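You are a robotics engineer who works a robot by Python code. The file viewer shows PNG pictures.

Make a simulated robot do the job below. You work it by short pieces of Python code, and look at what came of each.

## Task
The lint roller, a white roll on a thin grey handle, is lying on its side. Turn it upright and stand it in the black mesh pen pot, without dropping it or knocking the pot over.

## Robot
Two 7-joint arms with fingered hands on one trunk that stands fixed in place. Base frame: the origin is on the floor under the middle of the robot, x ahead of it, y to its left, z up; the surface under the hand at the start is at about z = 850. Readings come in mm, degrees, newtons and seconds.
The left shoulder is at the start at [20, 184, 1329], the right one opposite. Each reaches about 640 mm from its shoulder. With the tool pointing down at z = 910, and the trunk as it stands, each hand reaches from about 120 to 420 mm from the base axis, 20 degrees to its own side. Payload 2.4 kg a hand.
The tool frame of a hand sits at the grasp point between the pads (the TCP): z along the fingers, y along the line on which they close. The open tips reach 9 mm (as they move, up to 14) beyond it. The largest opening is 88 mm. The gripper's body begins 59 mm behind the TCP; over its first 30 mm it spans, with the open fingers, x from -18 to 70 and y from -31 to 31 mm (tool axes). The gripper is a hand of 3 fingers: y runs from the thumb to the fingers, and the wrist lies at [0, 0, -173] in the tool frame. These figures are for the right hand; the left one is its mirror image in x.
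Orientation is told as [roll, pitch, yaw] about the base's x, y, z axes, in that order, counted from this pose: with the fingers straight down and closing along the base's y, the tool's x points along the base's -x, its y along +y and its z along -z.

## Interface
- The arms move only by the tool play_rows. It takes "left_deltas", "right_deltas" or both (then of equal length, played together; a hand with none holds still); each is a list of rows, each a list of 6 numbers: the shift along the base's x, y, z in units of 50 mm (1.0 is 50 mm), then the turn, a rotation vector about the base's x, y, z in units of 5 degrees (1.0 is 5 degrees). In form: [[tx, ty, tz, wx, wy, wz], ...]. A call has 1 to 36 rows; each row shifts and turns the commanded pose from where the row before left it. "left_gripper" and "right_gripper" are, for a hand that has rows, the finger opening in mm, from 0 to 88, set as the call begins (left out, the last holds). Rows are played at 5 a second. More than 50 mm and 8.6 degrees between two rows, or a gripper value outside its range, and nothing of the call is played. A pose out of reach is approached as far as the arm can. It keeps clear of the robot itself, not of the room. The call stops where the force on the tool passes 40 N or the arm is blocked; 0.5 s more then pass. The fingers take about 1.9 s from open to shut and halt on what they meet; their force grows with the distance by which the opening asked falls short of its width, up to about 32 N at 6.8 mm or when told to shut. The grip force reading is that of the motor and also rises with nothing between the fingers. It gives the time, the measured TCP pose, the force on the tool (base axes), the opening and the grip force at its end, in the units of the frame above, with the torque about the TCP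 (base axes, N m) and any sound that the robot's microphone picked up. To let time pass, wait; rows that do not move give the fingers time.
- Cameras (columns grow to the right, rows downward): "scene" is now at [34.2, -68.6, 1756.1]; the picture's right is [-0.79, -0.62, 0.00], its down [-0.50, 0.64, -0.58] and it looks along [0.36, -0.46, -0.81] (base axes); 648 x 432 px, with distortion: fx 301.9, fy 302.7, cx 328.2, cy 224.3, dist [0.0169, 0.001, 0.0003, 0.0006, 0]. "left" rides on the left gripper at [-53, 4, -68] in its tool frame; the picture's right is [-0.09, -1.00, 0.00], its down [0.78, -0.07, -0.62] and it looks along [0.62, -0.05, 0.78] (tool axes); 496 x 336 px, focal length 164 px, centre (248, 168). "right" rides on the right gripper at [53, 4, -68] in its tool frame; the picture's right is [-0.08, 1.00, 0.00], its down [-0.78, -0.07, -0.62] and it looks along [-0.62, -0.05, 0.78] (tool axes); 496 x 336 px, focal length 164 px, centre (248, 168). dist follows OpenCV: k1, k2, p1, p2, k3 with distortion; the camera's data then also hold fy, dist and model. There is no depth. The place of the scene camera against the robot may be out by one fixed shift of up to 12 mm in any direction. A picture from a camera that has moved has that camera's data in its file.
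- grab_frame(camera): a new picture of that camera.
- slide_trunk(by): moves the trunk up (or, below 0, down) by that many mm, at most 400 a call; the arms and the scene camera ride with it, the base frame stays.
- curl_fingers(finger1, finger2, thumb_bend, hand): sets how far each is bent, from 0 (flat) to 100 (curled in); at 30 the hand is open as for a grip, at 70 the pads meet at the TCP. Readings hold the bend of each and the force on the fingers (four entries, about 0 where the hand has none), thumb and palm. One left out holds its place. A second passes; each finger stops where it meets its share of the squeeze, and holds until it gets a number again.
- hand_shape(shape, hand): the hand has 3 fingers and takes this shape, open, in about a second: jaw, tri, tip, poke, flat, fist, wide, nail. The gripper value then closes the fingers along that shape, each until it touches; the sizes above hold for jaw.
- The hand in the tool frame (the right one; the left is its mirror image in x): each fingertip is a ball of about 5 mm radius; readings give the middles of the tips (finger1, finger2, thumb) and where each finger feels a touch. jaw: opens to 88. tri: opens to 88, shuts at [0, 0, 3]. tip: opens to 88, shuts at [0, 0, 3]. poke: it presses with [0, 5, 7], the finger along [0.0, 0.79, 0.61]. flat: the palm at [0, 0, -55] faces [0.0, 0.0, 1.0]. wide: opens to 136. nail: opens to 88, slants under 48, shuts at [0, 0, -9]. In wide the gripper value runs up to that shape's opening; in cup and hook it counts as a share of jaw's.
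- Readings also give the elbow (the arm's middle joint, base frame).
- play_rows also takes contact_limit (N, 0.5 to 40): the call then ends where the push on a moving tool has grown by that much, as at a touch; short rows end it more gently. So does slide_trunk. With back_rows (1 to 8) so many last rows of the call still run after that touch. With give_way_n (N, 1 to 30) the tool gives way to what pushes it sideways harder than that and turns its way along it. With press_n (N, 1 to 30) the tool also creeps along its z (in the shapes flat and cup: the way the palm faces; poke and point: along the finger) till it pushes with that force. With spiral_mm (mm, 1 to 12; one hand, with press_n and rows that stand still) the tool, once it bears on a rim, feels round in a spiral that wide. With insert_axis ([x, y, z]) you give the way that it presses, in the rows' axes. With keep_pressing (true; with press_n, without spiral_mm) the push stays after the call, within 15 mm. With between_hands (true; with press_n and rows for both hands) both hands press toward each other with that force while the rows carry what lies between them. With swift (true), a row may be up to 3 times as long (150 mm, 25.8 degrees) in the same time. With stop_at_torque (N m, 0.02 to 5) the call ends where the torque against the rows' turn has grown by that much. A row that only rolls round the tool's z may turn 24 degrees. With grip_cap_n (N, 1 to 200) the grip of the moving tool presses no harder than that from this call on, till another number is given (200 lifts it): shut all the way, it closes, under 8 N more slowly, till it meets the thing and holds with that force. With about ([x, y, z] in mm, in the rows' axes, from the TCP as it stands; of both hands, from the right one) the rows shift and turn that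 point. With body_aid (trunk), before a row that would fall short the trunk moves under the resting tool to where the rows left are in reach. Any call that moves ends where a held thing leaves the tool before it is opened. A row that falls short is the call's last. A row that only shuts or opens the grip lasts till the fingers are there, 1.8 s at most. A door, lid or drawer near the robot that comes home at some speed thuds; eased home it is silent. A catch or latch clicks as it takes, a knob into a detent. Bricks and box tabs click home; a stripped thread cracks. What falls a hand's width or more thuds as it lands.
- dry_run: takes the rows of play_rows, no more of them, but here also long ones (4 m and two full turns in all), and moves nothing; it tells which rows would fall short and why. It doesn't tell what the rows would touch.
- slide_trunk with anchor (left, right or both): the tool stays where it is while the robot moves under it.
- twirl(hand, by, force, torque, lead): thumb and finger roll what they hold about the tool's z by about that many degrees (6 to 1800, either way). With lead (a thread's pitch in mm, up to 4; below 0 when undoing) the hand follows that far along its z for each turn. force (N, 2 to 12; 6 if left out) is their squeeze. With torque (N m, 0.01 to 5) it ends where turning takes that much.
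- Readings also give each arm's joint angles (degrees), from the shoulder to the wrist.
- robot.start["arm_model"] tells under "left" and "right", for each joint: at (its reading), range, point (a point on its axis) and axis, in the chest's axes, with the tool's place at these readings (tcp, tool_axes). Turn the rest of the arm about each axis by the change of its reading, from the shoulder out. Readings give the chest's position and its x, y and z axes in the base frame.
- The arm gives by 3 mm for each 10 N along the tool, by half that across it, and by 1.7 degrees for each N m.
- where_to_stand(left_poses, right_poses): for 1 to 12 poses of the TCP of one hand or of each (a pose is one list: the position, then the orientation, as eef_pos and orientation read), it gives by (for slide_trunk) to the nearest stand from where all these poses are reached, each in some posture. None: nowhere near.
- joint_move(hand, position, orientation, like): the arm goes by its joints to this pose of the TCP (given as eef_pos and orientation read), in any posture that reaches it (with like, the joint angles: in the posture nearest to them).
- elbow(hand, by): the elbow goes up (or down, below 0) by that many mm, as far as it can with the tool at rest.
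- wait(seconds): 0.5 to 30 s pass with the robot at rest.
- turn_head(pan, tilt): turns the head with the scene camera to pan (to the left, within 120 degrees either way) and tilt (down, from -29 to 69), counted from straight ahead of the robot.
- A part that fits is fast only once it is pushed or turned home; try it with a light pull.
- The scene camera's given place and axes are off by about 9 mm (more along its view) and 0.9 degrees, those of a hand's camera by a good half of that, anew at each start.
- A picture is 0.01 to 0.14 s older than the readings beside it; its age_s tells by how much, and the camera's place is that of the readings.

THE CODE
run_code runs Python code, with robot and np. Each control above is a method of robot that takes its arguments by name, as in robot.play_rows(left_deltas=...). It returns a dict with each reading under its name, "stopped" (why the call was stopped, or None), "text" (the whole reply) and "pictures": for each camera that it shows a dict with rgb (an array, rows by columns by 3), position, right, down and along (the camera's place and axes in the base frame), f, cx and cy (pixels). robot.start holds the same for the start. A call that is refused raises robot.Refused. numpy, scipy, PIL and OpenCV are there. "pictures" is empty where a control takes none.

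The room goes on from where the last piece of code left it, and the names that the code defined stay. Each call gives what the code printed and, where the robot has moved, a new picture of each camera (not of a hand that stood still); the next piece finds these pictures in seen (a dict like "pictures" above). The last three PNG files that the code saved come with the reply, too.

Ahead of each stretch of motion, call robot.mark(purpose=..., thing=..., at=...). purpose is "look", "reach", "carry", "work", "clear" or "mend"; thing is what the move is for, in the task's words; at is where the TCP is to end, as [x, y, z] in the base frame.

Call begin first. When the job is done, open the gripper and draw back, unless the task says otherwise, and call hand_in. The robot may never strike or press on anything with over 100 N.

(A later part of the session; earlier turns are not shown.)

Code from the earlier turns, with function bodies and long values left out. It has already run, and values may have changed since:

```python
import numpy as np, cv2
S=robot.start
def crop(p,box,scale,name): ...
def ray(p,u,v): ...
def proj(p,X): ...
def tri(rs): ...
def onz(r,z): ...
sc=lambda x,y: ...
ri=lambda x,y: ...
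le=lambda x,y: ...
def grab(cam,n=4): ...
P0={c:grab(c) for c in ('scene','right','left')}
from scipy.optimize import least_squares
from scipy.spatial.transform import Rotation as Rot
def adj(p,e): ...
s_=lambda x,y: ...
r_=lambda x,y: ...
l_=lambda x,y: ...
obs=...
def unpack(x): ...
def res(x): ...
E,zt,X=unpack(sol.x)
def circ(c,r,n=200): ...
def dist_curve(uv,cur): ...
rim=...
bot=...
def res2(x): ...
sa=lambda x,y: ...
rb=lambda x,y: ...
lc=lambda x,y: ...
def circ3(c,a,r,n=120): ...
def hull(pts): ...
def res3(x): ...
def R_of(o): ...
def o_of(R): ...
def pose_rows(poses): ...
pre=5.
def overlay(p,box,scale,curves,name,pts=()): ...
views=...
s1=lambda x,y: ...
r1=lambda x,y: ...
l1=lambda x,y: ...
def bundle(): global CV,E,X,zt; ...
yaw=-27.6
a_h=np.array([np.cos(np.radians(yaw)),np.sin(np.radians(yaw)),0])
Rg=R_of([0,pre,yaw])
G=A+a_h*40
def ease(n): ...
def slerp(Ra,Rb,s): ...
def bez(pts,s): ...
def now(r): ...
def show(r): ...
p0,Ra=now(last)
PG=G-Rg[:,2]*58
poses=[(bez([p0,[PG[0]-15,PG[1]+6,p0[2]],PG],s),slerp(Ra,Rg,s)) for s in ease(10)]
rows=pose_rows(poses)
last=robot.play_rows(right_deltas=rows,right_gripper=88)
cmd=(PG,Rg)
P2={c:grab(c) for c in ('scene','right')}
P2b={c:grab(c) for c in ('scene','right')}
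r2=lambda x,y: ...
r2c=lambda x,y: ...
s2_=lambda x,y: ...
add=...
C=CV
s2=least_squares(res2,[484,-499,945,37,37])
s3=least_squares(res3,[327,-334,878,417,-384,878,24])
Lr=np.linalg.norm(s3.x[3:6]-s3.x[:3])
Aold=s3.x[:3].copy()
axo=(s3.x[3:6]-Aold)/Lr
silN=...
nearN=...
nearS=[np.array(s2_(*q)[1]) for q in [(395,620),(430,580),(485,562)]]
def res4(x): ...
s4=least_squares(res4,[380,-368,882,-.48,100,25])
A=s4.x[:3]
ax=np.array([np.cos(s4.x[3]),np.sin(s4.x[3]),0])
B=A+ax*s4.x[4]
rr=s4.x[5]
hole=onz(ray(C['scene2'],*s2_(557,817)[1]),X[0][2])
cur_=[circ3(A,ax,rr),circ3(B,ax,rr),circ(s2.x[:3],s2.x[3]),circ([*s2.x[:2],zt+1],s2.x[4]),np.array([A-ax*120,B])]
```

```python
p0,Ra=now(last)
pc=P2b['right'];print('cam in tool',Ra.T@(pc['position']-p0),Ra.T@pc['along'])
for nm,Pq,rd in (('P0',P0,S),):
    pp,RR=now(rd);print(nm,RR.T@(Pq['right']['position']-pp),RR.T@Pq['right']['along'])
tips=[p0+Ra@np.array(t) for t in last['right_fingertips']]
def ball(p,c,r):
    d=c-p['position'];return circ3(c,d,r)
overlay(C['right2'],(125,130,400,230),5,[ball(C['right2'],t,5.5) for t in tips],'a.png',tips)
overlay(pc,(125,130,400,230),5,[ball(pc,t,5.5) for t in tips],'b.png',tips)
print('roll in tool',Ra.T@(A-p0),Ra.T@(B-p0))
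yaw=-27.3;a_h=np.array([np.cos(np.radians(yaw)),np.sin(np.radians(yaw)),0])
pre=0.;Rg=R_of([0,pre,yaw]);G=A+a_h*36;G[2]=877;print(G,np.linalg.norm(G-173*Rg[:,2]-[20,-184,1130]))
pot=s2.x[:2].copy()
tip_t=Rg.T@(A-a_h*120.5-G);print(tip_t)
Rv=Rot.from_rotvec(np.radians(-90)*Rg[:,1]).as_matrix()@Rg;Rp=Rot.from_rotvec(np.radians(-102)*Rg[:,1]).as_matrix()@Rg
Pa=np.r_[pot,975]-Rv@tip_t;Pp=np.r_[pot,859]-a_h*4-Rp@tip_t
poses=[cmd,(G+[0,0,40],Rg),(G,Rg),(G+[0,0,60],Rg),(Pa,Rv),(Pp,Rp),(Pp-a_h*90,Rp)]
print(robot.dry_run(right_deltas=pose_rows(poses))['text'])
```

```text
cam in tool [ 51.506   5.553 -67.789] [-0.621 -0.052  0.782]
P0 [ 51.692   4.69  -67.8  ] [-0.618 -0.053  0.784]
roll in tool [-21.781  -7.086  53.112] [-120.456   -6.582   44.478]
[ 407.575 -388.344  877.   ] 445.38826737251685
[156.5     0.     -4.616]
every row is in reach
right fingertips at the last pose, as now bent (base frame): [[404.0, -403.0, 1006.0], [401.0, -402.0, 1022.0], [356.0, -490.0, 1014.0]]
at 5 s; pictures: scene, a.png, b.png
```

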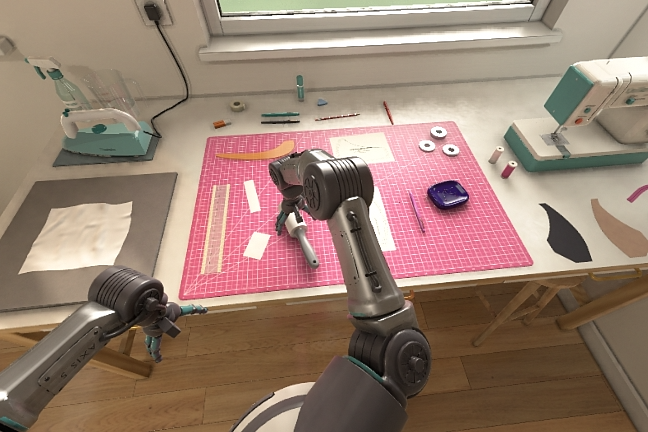

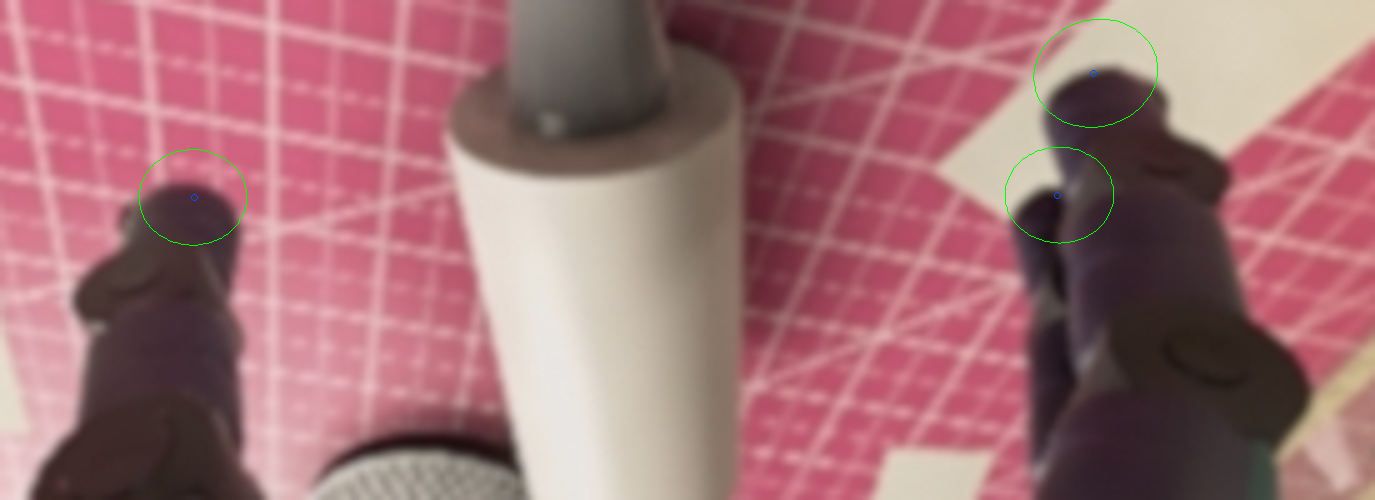

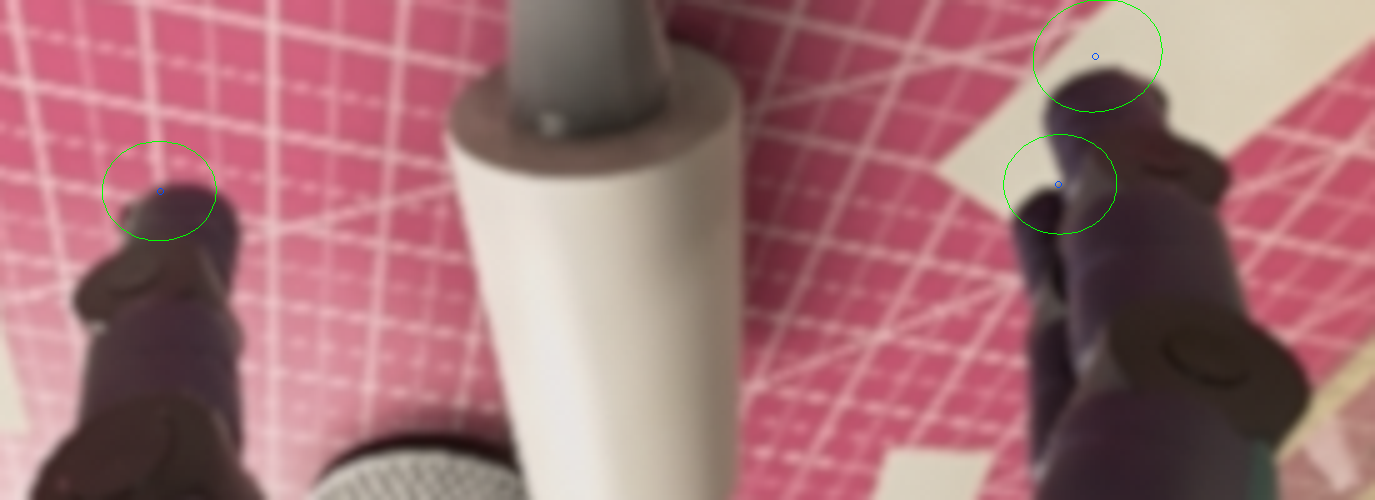

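```python
pm,Rm=now(last);p0=(pm+cmd[0])/2;Ra=cmd[1]
poses=[(bez([p0,[G[0],G[1],p0[2]-8],G+[0,0,25],G],s),slerp(Ra,Rg,min(1,s*1.4))) for s in ease(9)]
rows=pose_rows(poses)
robot.mark(purpose='reach',thing='lint roller',at=[float(v) for v in G])
last=robot.play_rows(right_deltas=rows,right_gripper=80);show(last);print(G)
cmd=(G.copy(),Rg)
P3={c:grab(c) for c in ('scene','right')}
overlay(adj(P3['right'],E['right']),(0,0,496,336),3,cur_,'a.png',X)
```

```text
stopped None
t: 7.6
right_eef_pos: [408.6, -386.7, 876.6]
right_orientation: [0.0, 0.2, -27.4]
right_contact_force: [-0.6, 0.6, 0.9]
right_wrist_torque: [0.01, 0.0, -0.04]
right_gripper_width: 81.3
right_gripper_force: 0.0
right_shape: jaw
right_bend: [34.0, 34.0, 34.0]
right_finger forces: [0.0, 0.0, 0.0, 0.0, 0.1, 0.1]
right_fingertips: [[8.3, 45.6, 3.9], [-8.3, 45.8, 4.3], [0.2, -45.9, 2.2]]
right_joint angles: [103.0, 30.3, 2.3, 45.2, -10.5, -56.5, -85.9]
right_elbow: [224.1, -306.3, 1151.3]
right joints allow a turn about the tool's z of: [280.0, -100.0]
trunk travel left (down, up): [-342.0, 488.0]
chest position: [0.1, 0.0, 1129.7]
chest axes: [[1.0, 0.0, -0.0003], [0.0, 1.0, 0.0001], [0.0003, -0.0001, 1.0]]
head pan, tilt: [-51.8, 54.4]
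[ 407.575 -388.344  877.   ]
at 8 s; pictures: scene, right, a.png
```

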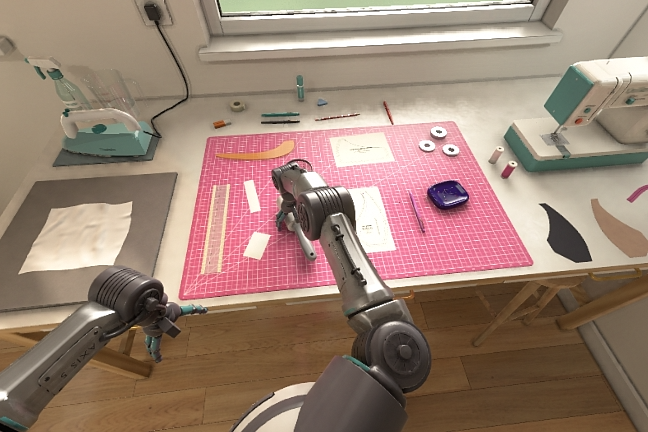

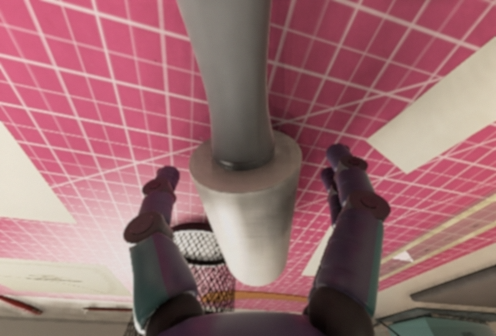

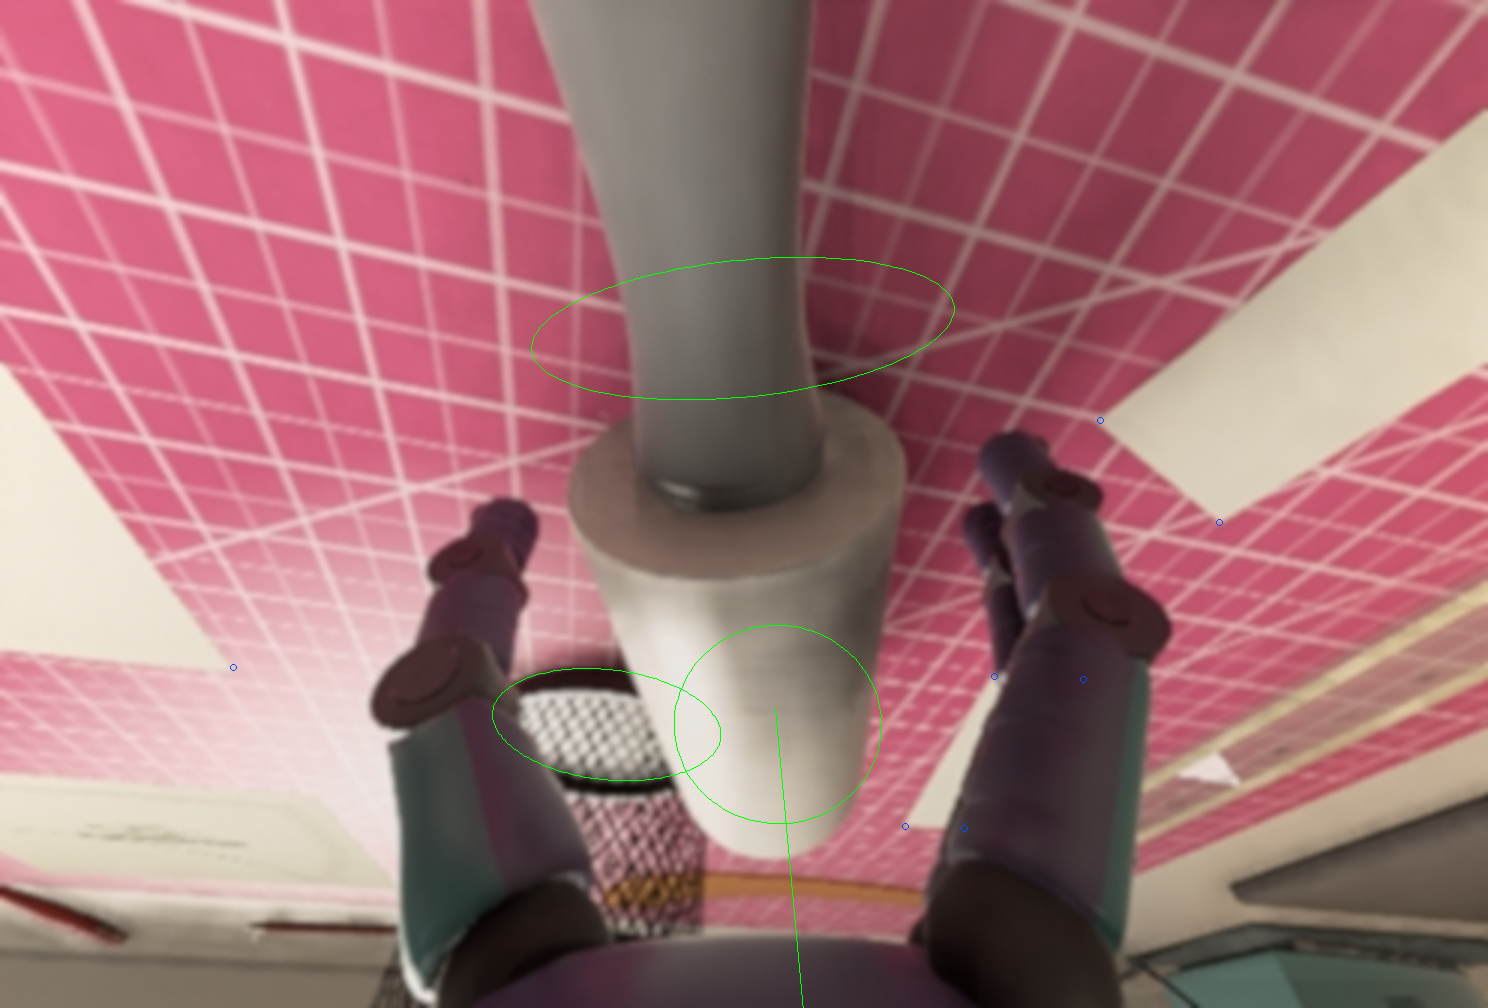

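```python
r=robot.wait(seconds=1.0);show(r)
P3b={c:grab(c) for c in ('scene','right')}
a=P3['right']['rgb'].astype(float);b=P3b['right']['rgb'].astype(float);b*=a.mean()/b.mean()
print(np.abs(a-b).max(),np.abs(a-b).mean())
crop(P3b['right'],(160,110,330,320),6,'a.png')
overlay(adj(P3b['scene'],E['scene']),(235,145,345,300),7,cur_,'b.png',X)
```

```text
stopped None
t: 8.6
right_eef_pos: [408.6, -386.7, 876.7]
right_orientation: [0.0, 0.1, -27.4]
right_contact_force: [0.0, -0.1, 0.2]
right_mean force: [0.14, -0.1, -0.22]
right_wrist_torque: [-0.02, -0.02, -0.01]
right_gripper_width: 81.3
right_gripper_force: 0.1
right_shape: jaw
right_bend: [34.0, 34.0, 34.0]
right_finger forces: [0.0, 0.0, 0.0, 0.0, 0.0, 0.0]
right_fingertips: [[8.3, 45.6, 3.9], [-8.3, 45.8, 4.3], [0.2, -45.9, 2.2]]
right_joint angles: [103.0, 30.3, 2.2, 45.3, -10.5, -56.5, -85.9]
right_elbow: [224.1, -306.3, 1151.3]
trunk travel left (down, up): [-342.0, 488.0]
chest position: [0.1, 0.0, 1129.7]
chest axes: [[1.0, 0.0, -0.0003], [0.0, 1.0, 0.0001], [0.0003, -0.0001, 1.0]]
head pan, tilt: [-51.8, 54.4]
25.333103339788806 1.0356662606221951
at 9 s; pictures: scene, a.png, b.png
```

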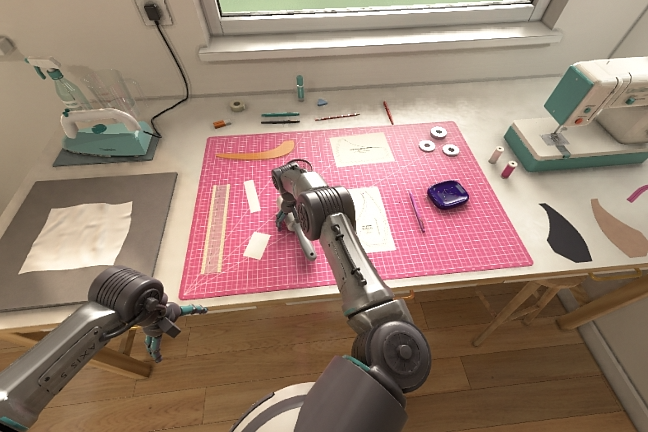

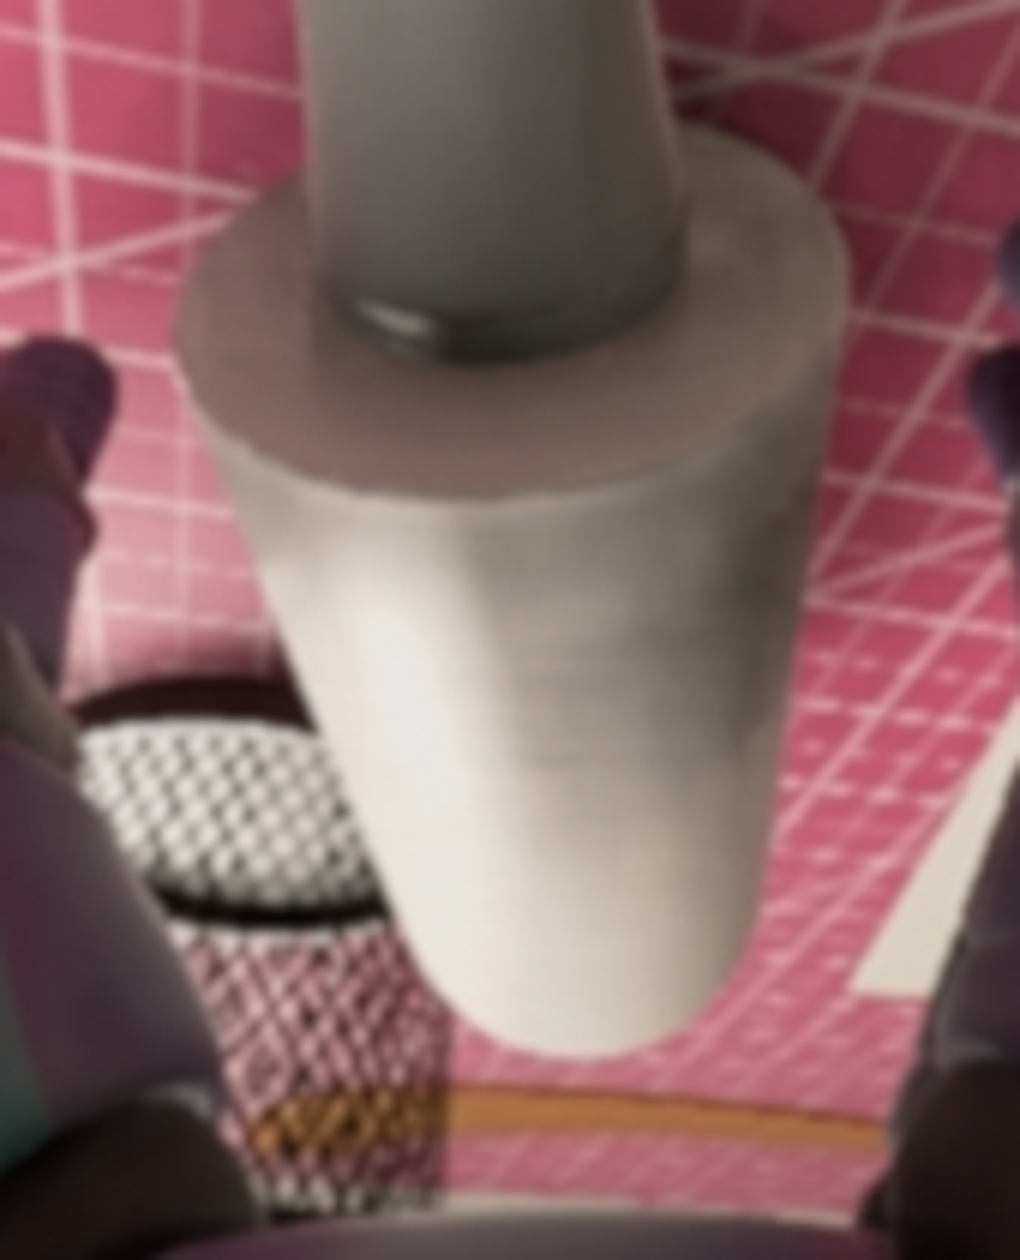

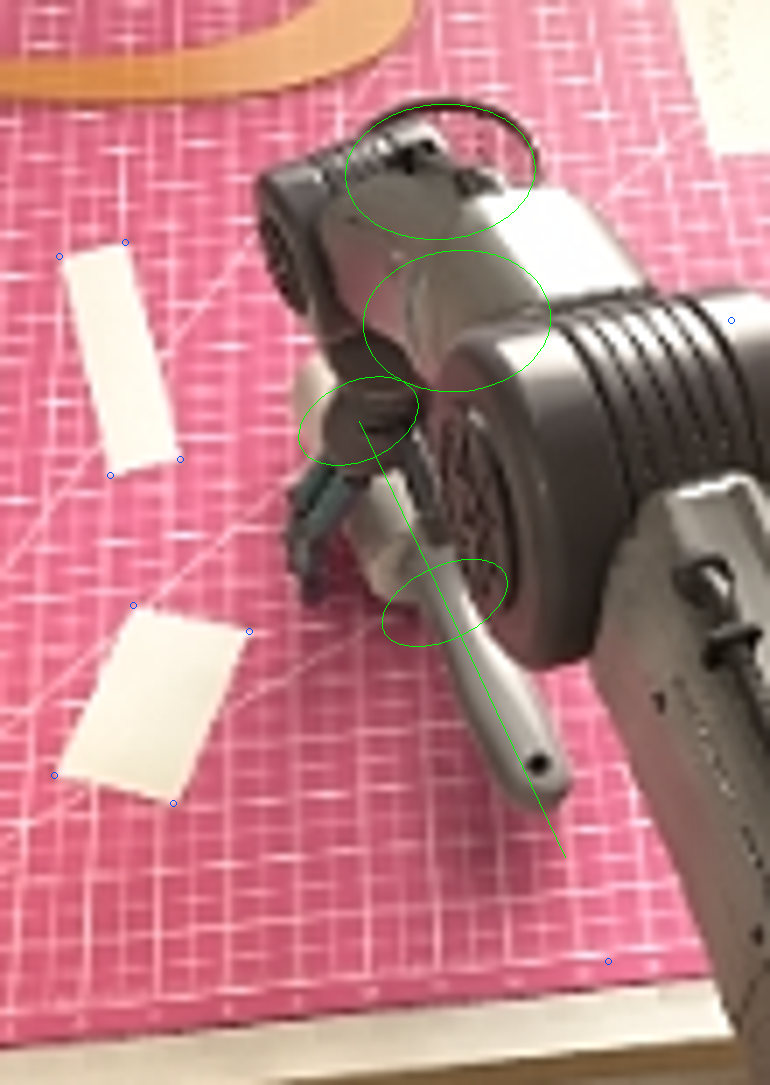

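```python
views['right3']=('right',P3b['right']);views['scene3']=('scene',P3b['scene'])
r3=lambda x,y:('right3',(160+x/6-.5,110+y/6-.5));r3f=lambda x,y:('right3',(x/3-.5,y/3-.5));s3_=lambda x,y:('scene3',(235+x/7-.5,145+y/7-.5))
add={'c2':[r3f(1099,418),s3_(249,630)],'c3':[r3f(1220,521),s3_(135,605)],'p1':[r3f(234,668)],'d4':[r3(849,994),s3_(126,242)],'c1':[s3_(172,805)],'d1':[s3_(182,460)]}
for k in add: obs[k]=obs[k]+add[k]
bundle();C=CV
bot['right3']=[np.array(r3(*q)[1]) for q in [(80,705),(140,684),(210,674),(290,680)]]
s2=least_squares(res2,[484,-499,945,37,37]);print('pot',s2.x,s2.cost)
silN=[np.array(r3(*q)[1]) for q in [(205,440),(270,610),(340,790),(420,975),(490,1035),(580,1057),(680,1030),(752,940),(785,760),(812,560),(836,380)]]
nearN=[np.array(r3(*q)[1]) for q in [(175,325),(215,425),(320,483),(460,500),(620,480),(750,425),(830,345),(850,270),(810,185),(700,122),(280,185),(215,240)]]
def res5(x):
    A_=x[:3];a_=np.array([np.cos(x[3]),np.sin(x[3]),0]);B_=A_+a_*x[4];r_=x[5]
    c1=proj(C['right3'],circ3(A_,a_,r_));c2=proj(C['right3'],circ3(B_,a_,r_));h=hull(np.r_[c1,c2])
    return [dist_curve(q,h) for q in silN]+[dist_curve(q,c1) for q in nearN]+[(A_[2]-zt-r_)/.5,(x[4]-Lr)/3]
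s5=least_squares(res5,[395,-383,882,-.48,100,25]);print('new roll',s5.x,np.degrees(s5.x[3]),s5.cost)
Aprev=A.copy()
A=s5.x[:3];ax=np.array([np.cos(s5.x[3]),np.sin(s5.x[3]),0]);B=A+ax*s5.x[4];rr=s5.x[5]
hole3=onz(ray(C['scene3'],*s3_(539,764)[1]),X[0][2]);print('hole',hole3,hole3-hole,A-Aprev)
pm,Rm=now(last);print('roll in tool',Rm.T@(A-pm),Rm.T@(B-pm))
cur_=[circ3(A,ax,rr),circ3(B,ax,rr),circ(s2.x[:3],s2.x[3]),circ([*s2.x[:2],zt+1],s2.x[4])]
overlay(C['right3'],(0,0,496,336),3,cur_,'a.png',X)
for d in (25,30,35):
    g=A+ax*d;g[2]=877;print(d,g,np.linalg.norm(g+[0,0,173]-[20,-184,1130]))
```

```text
{'scene': array([  1.693,   2.946, -10.566,  -0.457,  -0.059,  -0.28 ]), 'right': array([-1.255, -1.124, -3.015, -0.271, -0.125, -0.25 ]), 'left': array([ 5.71 , -4.064,  3.035,  0.082,  0.21 ,  0.249])} zt 855.6846761078549 2.099529061547786 cost 39.45344566701311
{'hole': array([ 228.442, -292.142,  890.955]), 'p0': array([ 228.003, -417.656,  855.712]), 'c1': array([ 408.766, -251.586,  855.387]), 'c2': array([ 441.102, -324.68 ,  855.619]), 'c3': array([ 486.458, -304.4  ,  855.835]), 'c4': array([ 452.9  , -231.854,  855.837]), 'd1': array([ 524.994, -368.43 ,  855.705]), 'd2': array([ 541.921, -344.082,  855.728]), 'd3': array([ 652.317, -416.096,  855.668]), 'd4': array([ 635.316, -440.753,  855.67 ]), 'p1': array([ 390.414, -576.383,  855.669]), 'dot': array([ 229.198, -448.479,  855.711])}
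pot [ 485.287 -499.68   947.852   38.659   41.511] 2.5546283406574473
new roll [ 394.884 -384.753  881.713   -0.477   98.198   26.089] -27.355273993821896 2.6518496788893073
hole [ 297.382 -336.232  890.955] [ 18.773 -12.566   0.031] [ 19.299 -12.92    0.096]
roll in tool [13.091 -4.583 -5.067] [-85.106  -4.506  -5.41 ]
25 [ 417.088 -396.24   877.   ] 457.30199935762477
30 [ 421.529 -398.538  877.   ] 462.2252847772802
35 [ 425.97  -400.835  877.   ] 467.15019978417484
at 9 s; pictures: a.png
```

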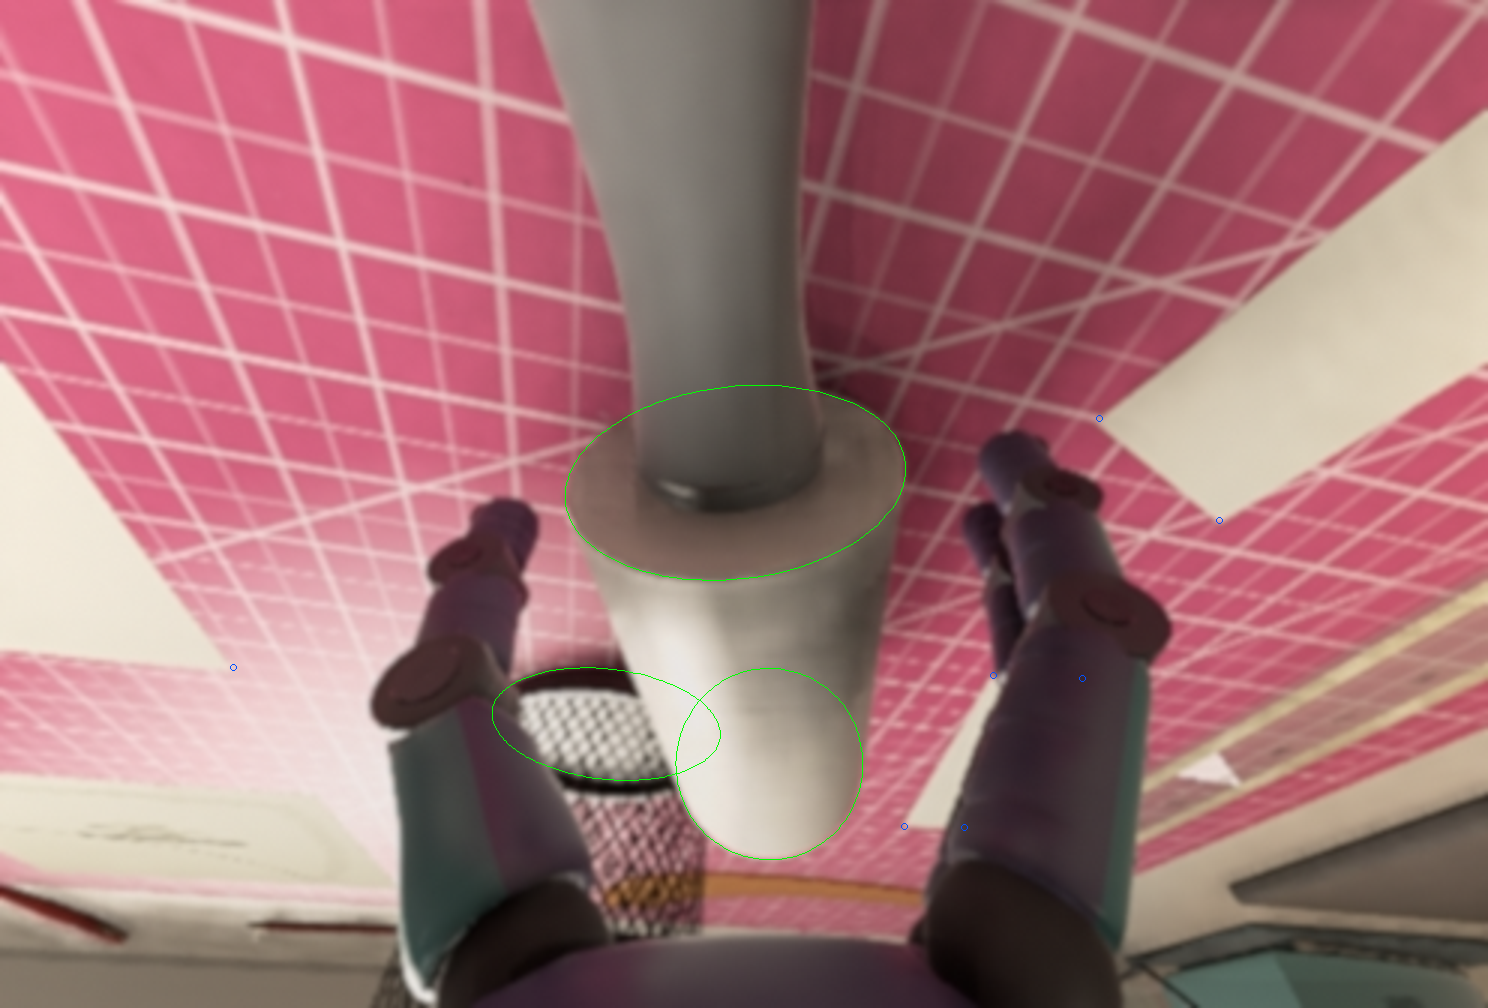

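```python
yaw=-27.35;a_h=np.array([np.cos(np.radians(yaw)),np.sin(np.radians(yaw)),0])
pre=-4.;Rg=R_of([0,pre,yaw]);G=A+a_h*29;G[2]=877
p0,Ra=now(last)
poses=[(p0+(G-p0)*s,slerp(cmd[1],Rg,s)) for s in ease(4)]
rows=pose_rows(poses)
d=robot.dry_run(right_deltas=rows)['text'];print(d)
assert 'every row is in reach' in d
robot.mark(purpose='reach',thing='lint roller',at=[float(v) for v in G])
last=robot.play_rows(right_deltas=rows,right_gripper=68);print(G,last['right_eef_pos'],last['stopped'],last['right_finger forces'])
pre_close=last['pictures'].get('right')
last=robot.play_rows(right_deltas=[[0]*6]*2,right_gripper=0,grip_cap_n=18);show(last)
cmd=(G.copy(),Rg)
P4={c:grab(c) for c in ('scene','right')}
overlay(adj(P4['right'],E['right']),(0,0,496,336),3,cur_,'a.png',X)
```

```text
every row is in reach
right fingertips at the last pose, as now bent (base frame): [[434.0, -355.0, 873.0], [448.0, -363.0, 874.0], [399.0, -440.0, 875.0]]
[ 420.642 -398.076  877.   ] [419.1, -398.5, 877.0] None [0.1, 0.0, 0.1, 0.1, 0.0, 0.0]
stopped None
t: 12.2
right_eef_pos: [419.3, -398.6, 876.9]
right_orientation: [-0.1, -3.9, -27.5]
right_contact_force: [-0.2, 0.1, 0.6]
right_mean force: [0.06, 0.2, 0.08]
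right_wrist_torque: [-0.04, -0.01, 0.01]
right_gripper_width: 43.8
right_gripper_force: 18.0
right_shape: jaw
right_bend: [51.0, 51.0, 50.0]
right_finger forces: [9.3, 9.2, 0.0, 0.0, 18.6, 0.0]
right_fingertips: [[8.3, 26.4, 2.7], [-8.1, 27.2, 2.9], [-0.6, -28.8, 2.1]]
right_touch: [[7.9, 23.4, 2.6], [-8.8, 24.0, 3.3], [-0.5, -27.2, 1.2]]
right_joint angles: [101.3, 30.8, 2.8, 42.0, -10.4, -54.2, -86.8]
right_elbow: [226.0, -306.0, 1142.8]
right joints allow a turn about the tool's z of: [280.0, -90.0]
trunk travel left (down, up): [-342.0, 488.0]
chest position: [0.1, -0.1, 1129.7]
chest axes: [[1.0, 0.0, -0.0004], [0.0, 1.0, 0.0002], [0.0004, -0.0002, 1.0]]
head pan, tilt: [-51.8, 54.4]
at 12 s; pictures: scene, right, a.png
```

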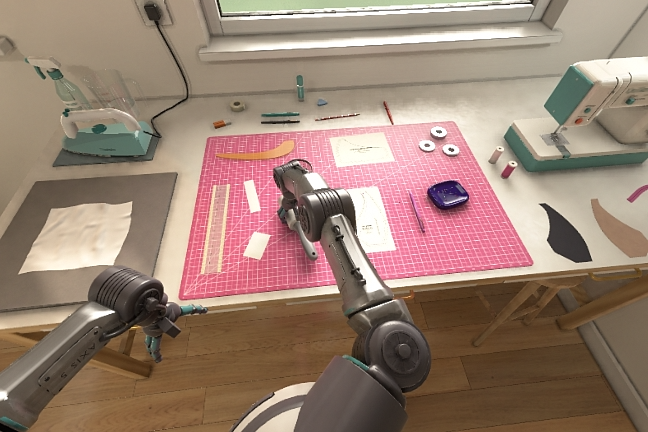

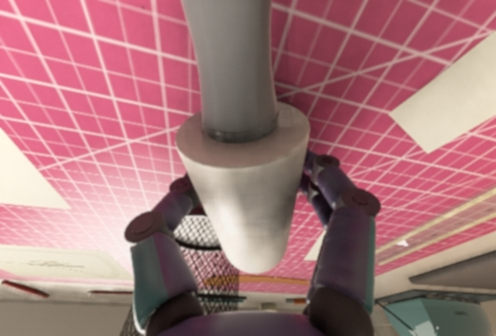

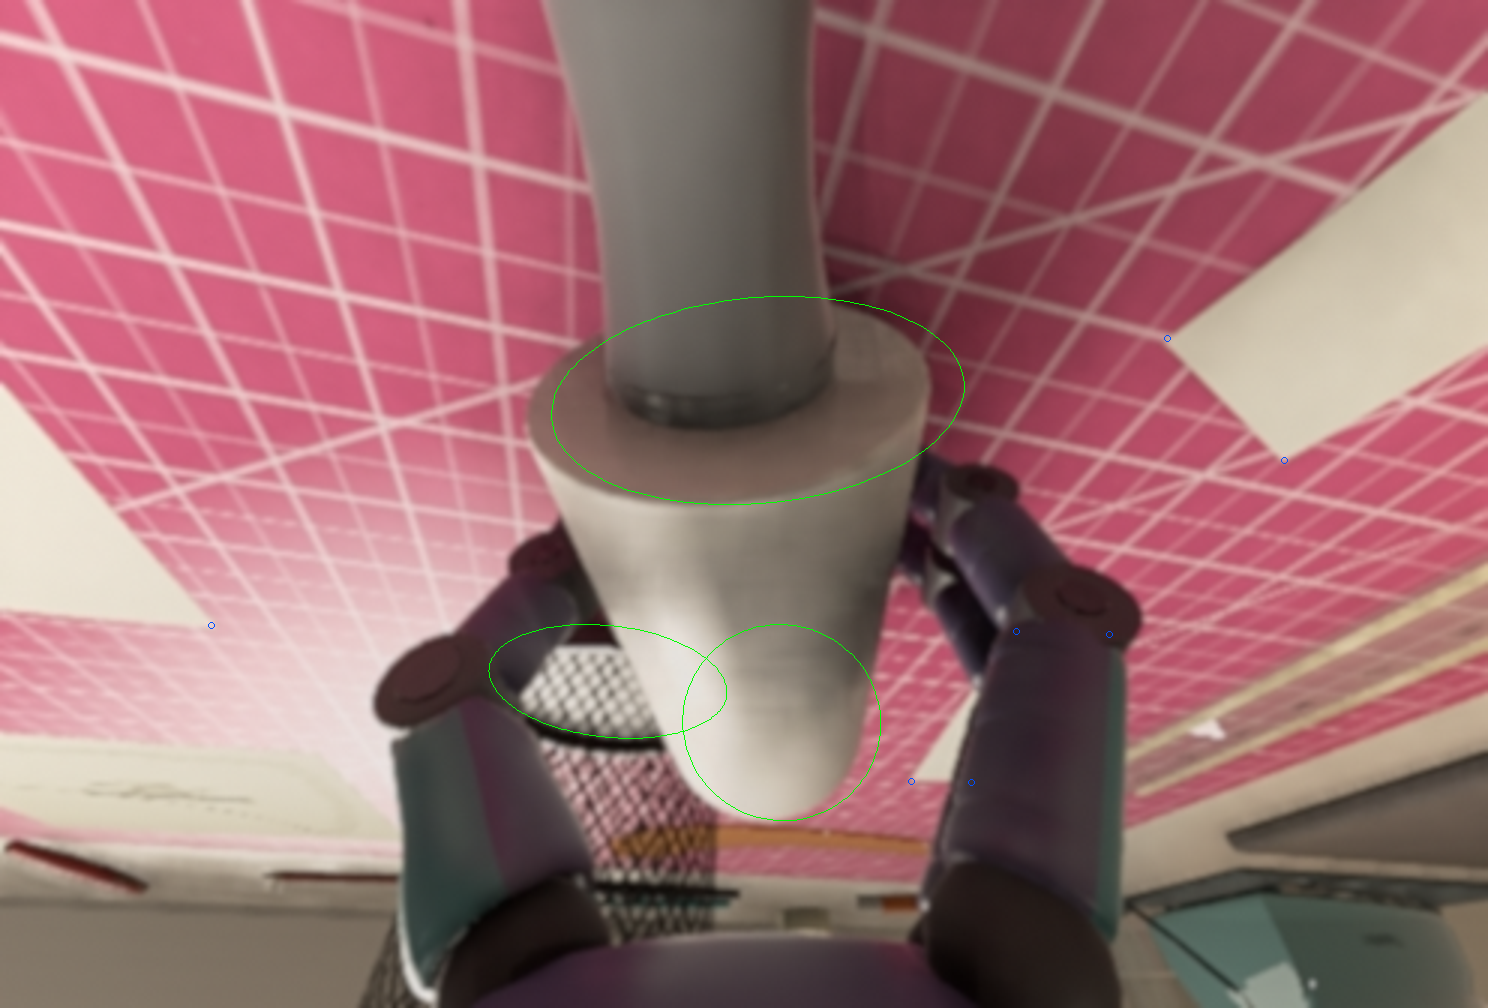

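```python
pm,Rm=now(last)
Cg=adj(P4['right'],E['right'])
def to_tool(p,pm,Rm):
    q=dict(p);q['position']=Rm.T@(p['position']-pm)
    for k in ('right','down','along'):q[k]=Rm.T@p[k]
    return q
Ct=to_tool(Cg,pm,Rm)
f3=lambda x,y:np.array([x/3-.5,y/3-.5])
silN=[f3(*q) for q in [(545,480),(600,600),(660,735),(700,795),(770,821),(835,790),(865,700),(895,570),(920,440)]]
nearN=[f3(*q) for q in [(528,415),(560,473),(640,502),(720,504),(820,482),(900,440),(932,385),(905,335),(850,308),(590,342),(548,372)]]
def res6(x):
    A_=x[:3];a_=np.array([-1,x[3],x[4]]);a_/=np.linalg.norm(a_);B_=A_+a_*98.5
    c1=proj(Ct,circ3(A_,a_,26));c2=proj(Ct,circ3(B_,a_,26));h=hull(np.r_[c1,c2])
    return [dist_curve(q,h) for q in silN]+[dist_curve(q,c1) for q in nearN]
s6=least_squares(res6,[28,-1,-3,0,-.07]);print(s6.x,s6.cost)
At=s6.x[:3];at=np.array([-1,s6.x[3],s6.x[4]]);at/=np.linalg.norm(at);print('axis in base',Rm@at)
tip_t=At-at*120.5;print('tip in tool',tip_t,'base',pm+Rm@tip_t)
pot=s2.x[:2].copy()
Rv=Rot.from_rotvec(np.radians(-90)*Rg[:,1]).as_matrix()@Rg;print('axis up',Rv@at)
Pa=np.r_[pot,978]-Rv@tip_t;print(Pa)
N=20;poses=[]
sm=lambda t:np.clip(t,0,1)**2*(3-2*np.clip(t,0,1))
p0=pm.copy()
for t in np.linspace(0,1,N+1):
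    z=p0[2]+(Pa[2]-p0[2])*sm(t/.88)
    xy=p0[:2]+(Pa[:2]-p0[:2])*sm((t-.3)/.7)
    poses.append((np.r_[xy,z],slerp(Rg,Rv,sm((t-.12)/.88))))
for p,R in poses:
    T=p+R@tip_t;Bb=p+R@(At+at*98.5);cam=p+R@np.array([70,0,-59])
    print(p.round(),'tip r,z',round(np.linalg.norm(T[:2]-pot)),round(T[2]),'far end',round(np.linalg.norm(Bb[:2]-pot)),round(Bb[2]),'wrist',round(np.linalg.norm(p-173*R[:,2]-[20,-184,1130])))
rows=pose_rows(poses);print(np.linalg.norm(np.array(rows)[:,3:],axis=1).max()*5,np.linalg.norm(np.array(rows)[:,:3],axis=1).max()*50)
print(robot.dry_run(right_deltas=rows)['text'])
```

```text
[27.482 -2.622 -6.252 -0.006  0.066] 4.063252581617951
axis in base [ 0.884 -0.467  0.002]
tip in tool [147.72   -1.864 -14.159] base [ 286.87  -331.735  880.982]
axis up [-0.007 -0.004  1.   ]
[ 489.536 -499.779 1126.348]
[ 419. -399.  877.] tip r,z 260 881 far end 66 882 wrist 449
[ 419. -399.  879.] tip r,z 260 883 far end 66 884 wrist 448
[ 419. -399.  886.] tip r,z 260 890 far end 66 891 wrist 447
[ 419. -399.  896.] tip r,z 260 899 far end 66 901 wrist 445
[ 419. -399.  910.] tip r,z 260 908 far end 66 917 wrist 438
[ 419. -399.  926.] tip r,z 260 916 far end 66 937 wrist 427
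[ 419. -399.  944.] tip r,z 258 923 far end 67 961 wrist 413
[ 420. -400.  964.] tip r,z 254 929 far end 66 987 wrist 398
[ 423. -404.  985.] tip r,z 245 934 far end 64 1015 wrist 385
[ 428. -411. 1006.] tip r,z 230 939 far end 59 1044 wrist 374
[ 433. -419. 1027.] tip r,z 211 943 far end 53 1072 wrist 366
[ 440. -428. 1047.] tip r,z 188 948 far end 47 1099 wrist 360
[ 447. -438. 1067.] tip r,z 162 954 far end 40 1125 wrist 357
[ 454. -449. 1084.] tip r,z 134 959 far end 33 1147 wrist 357
[ 462. -460. 1099.] tip r,z 106 966 far end 26 1166 wrist 361
[ 469. -470. 1112.] tip r,z 78 971 far end 19 1180 wrist 366
[ 476. -480. 1121.] tip r,z 53 976 far end 13 1191 wrist 373
[ 481. -488. 1125.] tip r,z 32 979 far end 7 1196 wrist 381
[ 486. -494. 1126.] tip r,z 15 978 far end 3 1197 wrist 388
[ 489. -498. 1126.] tip r,z 4 978 far end 2 1197 wrist 393
[ 490. -500. 1126.] tip r,z 0 978 far end 2 1197 wrist 395
7.653285828324564 23.451591967318098
every row is in reach
right fingertips at the last pose, as now bent (base frame): [[505.0, -478.0, 1119.0], [505.0, -477.0, 1135.0], [479.0, -527.0, 1127.0]]
at 12 s; pictures: scene
```

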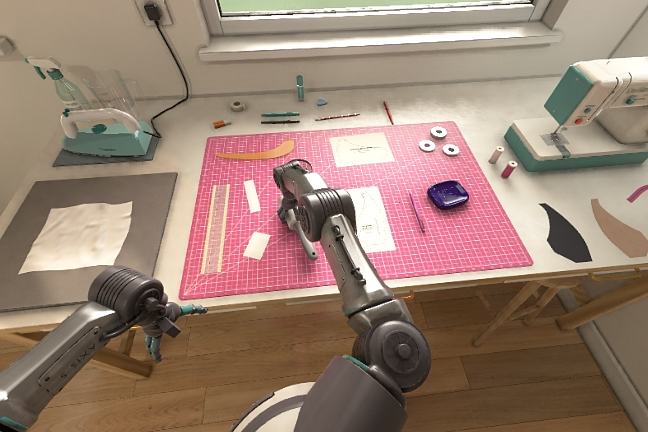

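```python
surf=np.concatenate([circ3(At+at*s,at,26,36) for s in np.linspace(0,98.5,12)]+[circ3(At-at*s,at,15,16) for s in np.linspace(0,120.5,16)])
def clear(p,R):
    W=p+surf@R.T;dr=np.maximum(np.linalg.norm(W[:,:2]-pot,axis=1)-41,0);dz=np.maximum(W[:,2]-950,0)
    return np.hypot(dr,dz).min(),W[:,2].min()
lat=np.array([-a_h[1],a_h[0]]);away=-.8*a_h[:2]+.6*lat
poses=[]
for t in np.linspace(0,1,N+1):
    z=p0[2]+(Pa[2]-p0[2])*sm(t/.85)
    m=p0[:2]+away*15*sm((t-.03)/.25)
    xy=m+(Pa[:2]-m)*sm((t-.33)/.67)
    poses.append((np.r_[xy,z],slerp(Rg,Rv,sm((t-.12)/.88))))
cl=np.array([clear(p,R) for p,R in poses]);print(cl.T.round(1))
rows=pose_rows(poses);d=robot.dry_run(right_deltas=rows)['text'];print(d)
assert 'every row is in reach' in d and cl[3:,0].min()>7
robot.mark(purpose='carry',thing='lint roller',at=[float(v) for v in Pa])
last=robot.play_rows(right_deltas=rows);show(last)
cmd=(Pa.copy(),Rv)
P5={c:grab(c) for c in ('scene','right','left')}
pm,Rm=now(last)
held=[circ3(pm+Rm@At,Rm@at,26),circ3(pm+Rm@(At+98.5*at),Rm@at,26),np.array([pm+Rm@At,pm+Rm@tip_t])]
potc=[circ(s2.x[:3],s2.x[3]),circ([*s2.x[:2],zt+1],s2.x[4])]
overlay(adj(P5['right'],E['right']),(0,0,496,336),2.5,held[:2],'a.png')
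overlay(adj(P5['scene'],E['scene']),(245,70,365,220),7,held+potc,'b.png',[pm+Rm@tip_t])
```

```text
[[  5.    5.3   7.8  12.   16.4  19.8  21.8  33.7  55.1  75.3  88.6  93.3  98.6  83.9  61.9  37.4  26.6  27.8  27.7  27.9  27.9]
 [855.2 857.7 864.8 875.7 889.2 904.2 912.1 919.3 925.9 932.2 938.4 945.  951.9 959.  966.  972.1 976.4 977.8 977.7 977.9 977.9]]
every row is in reach
right fingertips at the last pose, as now bent (base frame): [[505.0, -479.0, 1120.0], [505.0, -477.0, 1136.0], [479.0, -527.0, 1127.0]]
stopped None
t: 16.7
right_eef_pos: [491.1, -500.2, 1127.3]
right_orientation: [178.7, -86.2, 154.1]
right_contact_force: [0.3, 0.2, -1.0]
right_wrist_torque: [0.03, -0.06, 0.02]
right_gripper_width: 43.7
right_gripper_force: 18.0
right_shape: jaw
right_bend: [51.0, 51.0, 50.0]
right_finger forces: [9.1, 9.2, 0.1, 0.1, 18.2, 0.1]
right_fingertips: [[8.3, 26.4, 2.7], [-8.1, 27.2, 2.9], [-0.6, -28.8, 2.1]]
right_touch: [[7.7, 24.2, 3.1], [-8.2, 24.1, 2.5], [-0.5, -26.9, 1.0]]
right_joint angles: [128.9, 26.3, -26.9, 76.0, -11.9, 46.9, -75.1]
right_elbow: [195.6, -299.1, 1241.7]
right joints allow a turn about the tool's z of: [360.0, -230.0]
trunk travel left (down, up): [-342.0, 488.0]
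chest position: [-0.1, 0.3, 1128.8]
chest axes: [[1.0, 0.0, -0.0004], [0.0, 1.0, 0.0002], [0.0004, -0.0002, 1.0]]
head pan, tilt: [-51.8, 54.4]
at 17 s; pictures: scene, right, a.png, b.png
```

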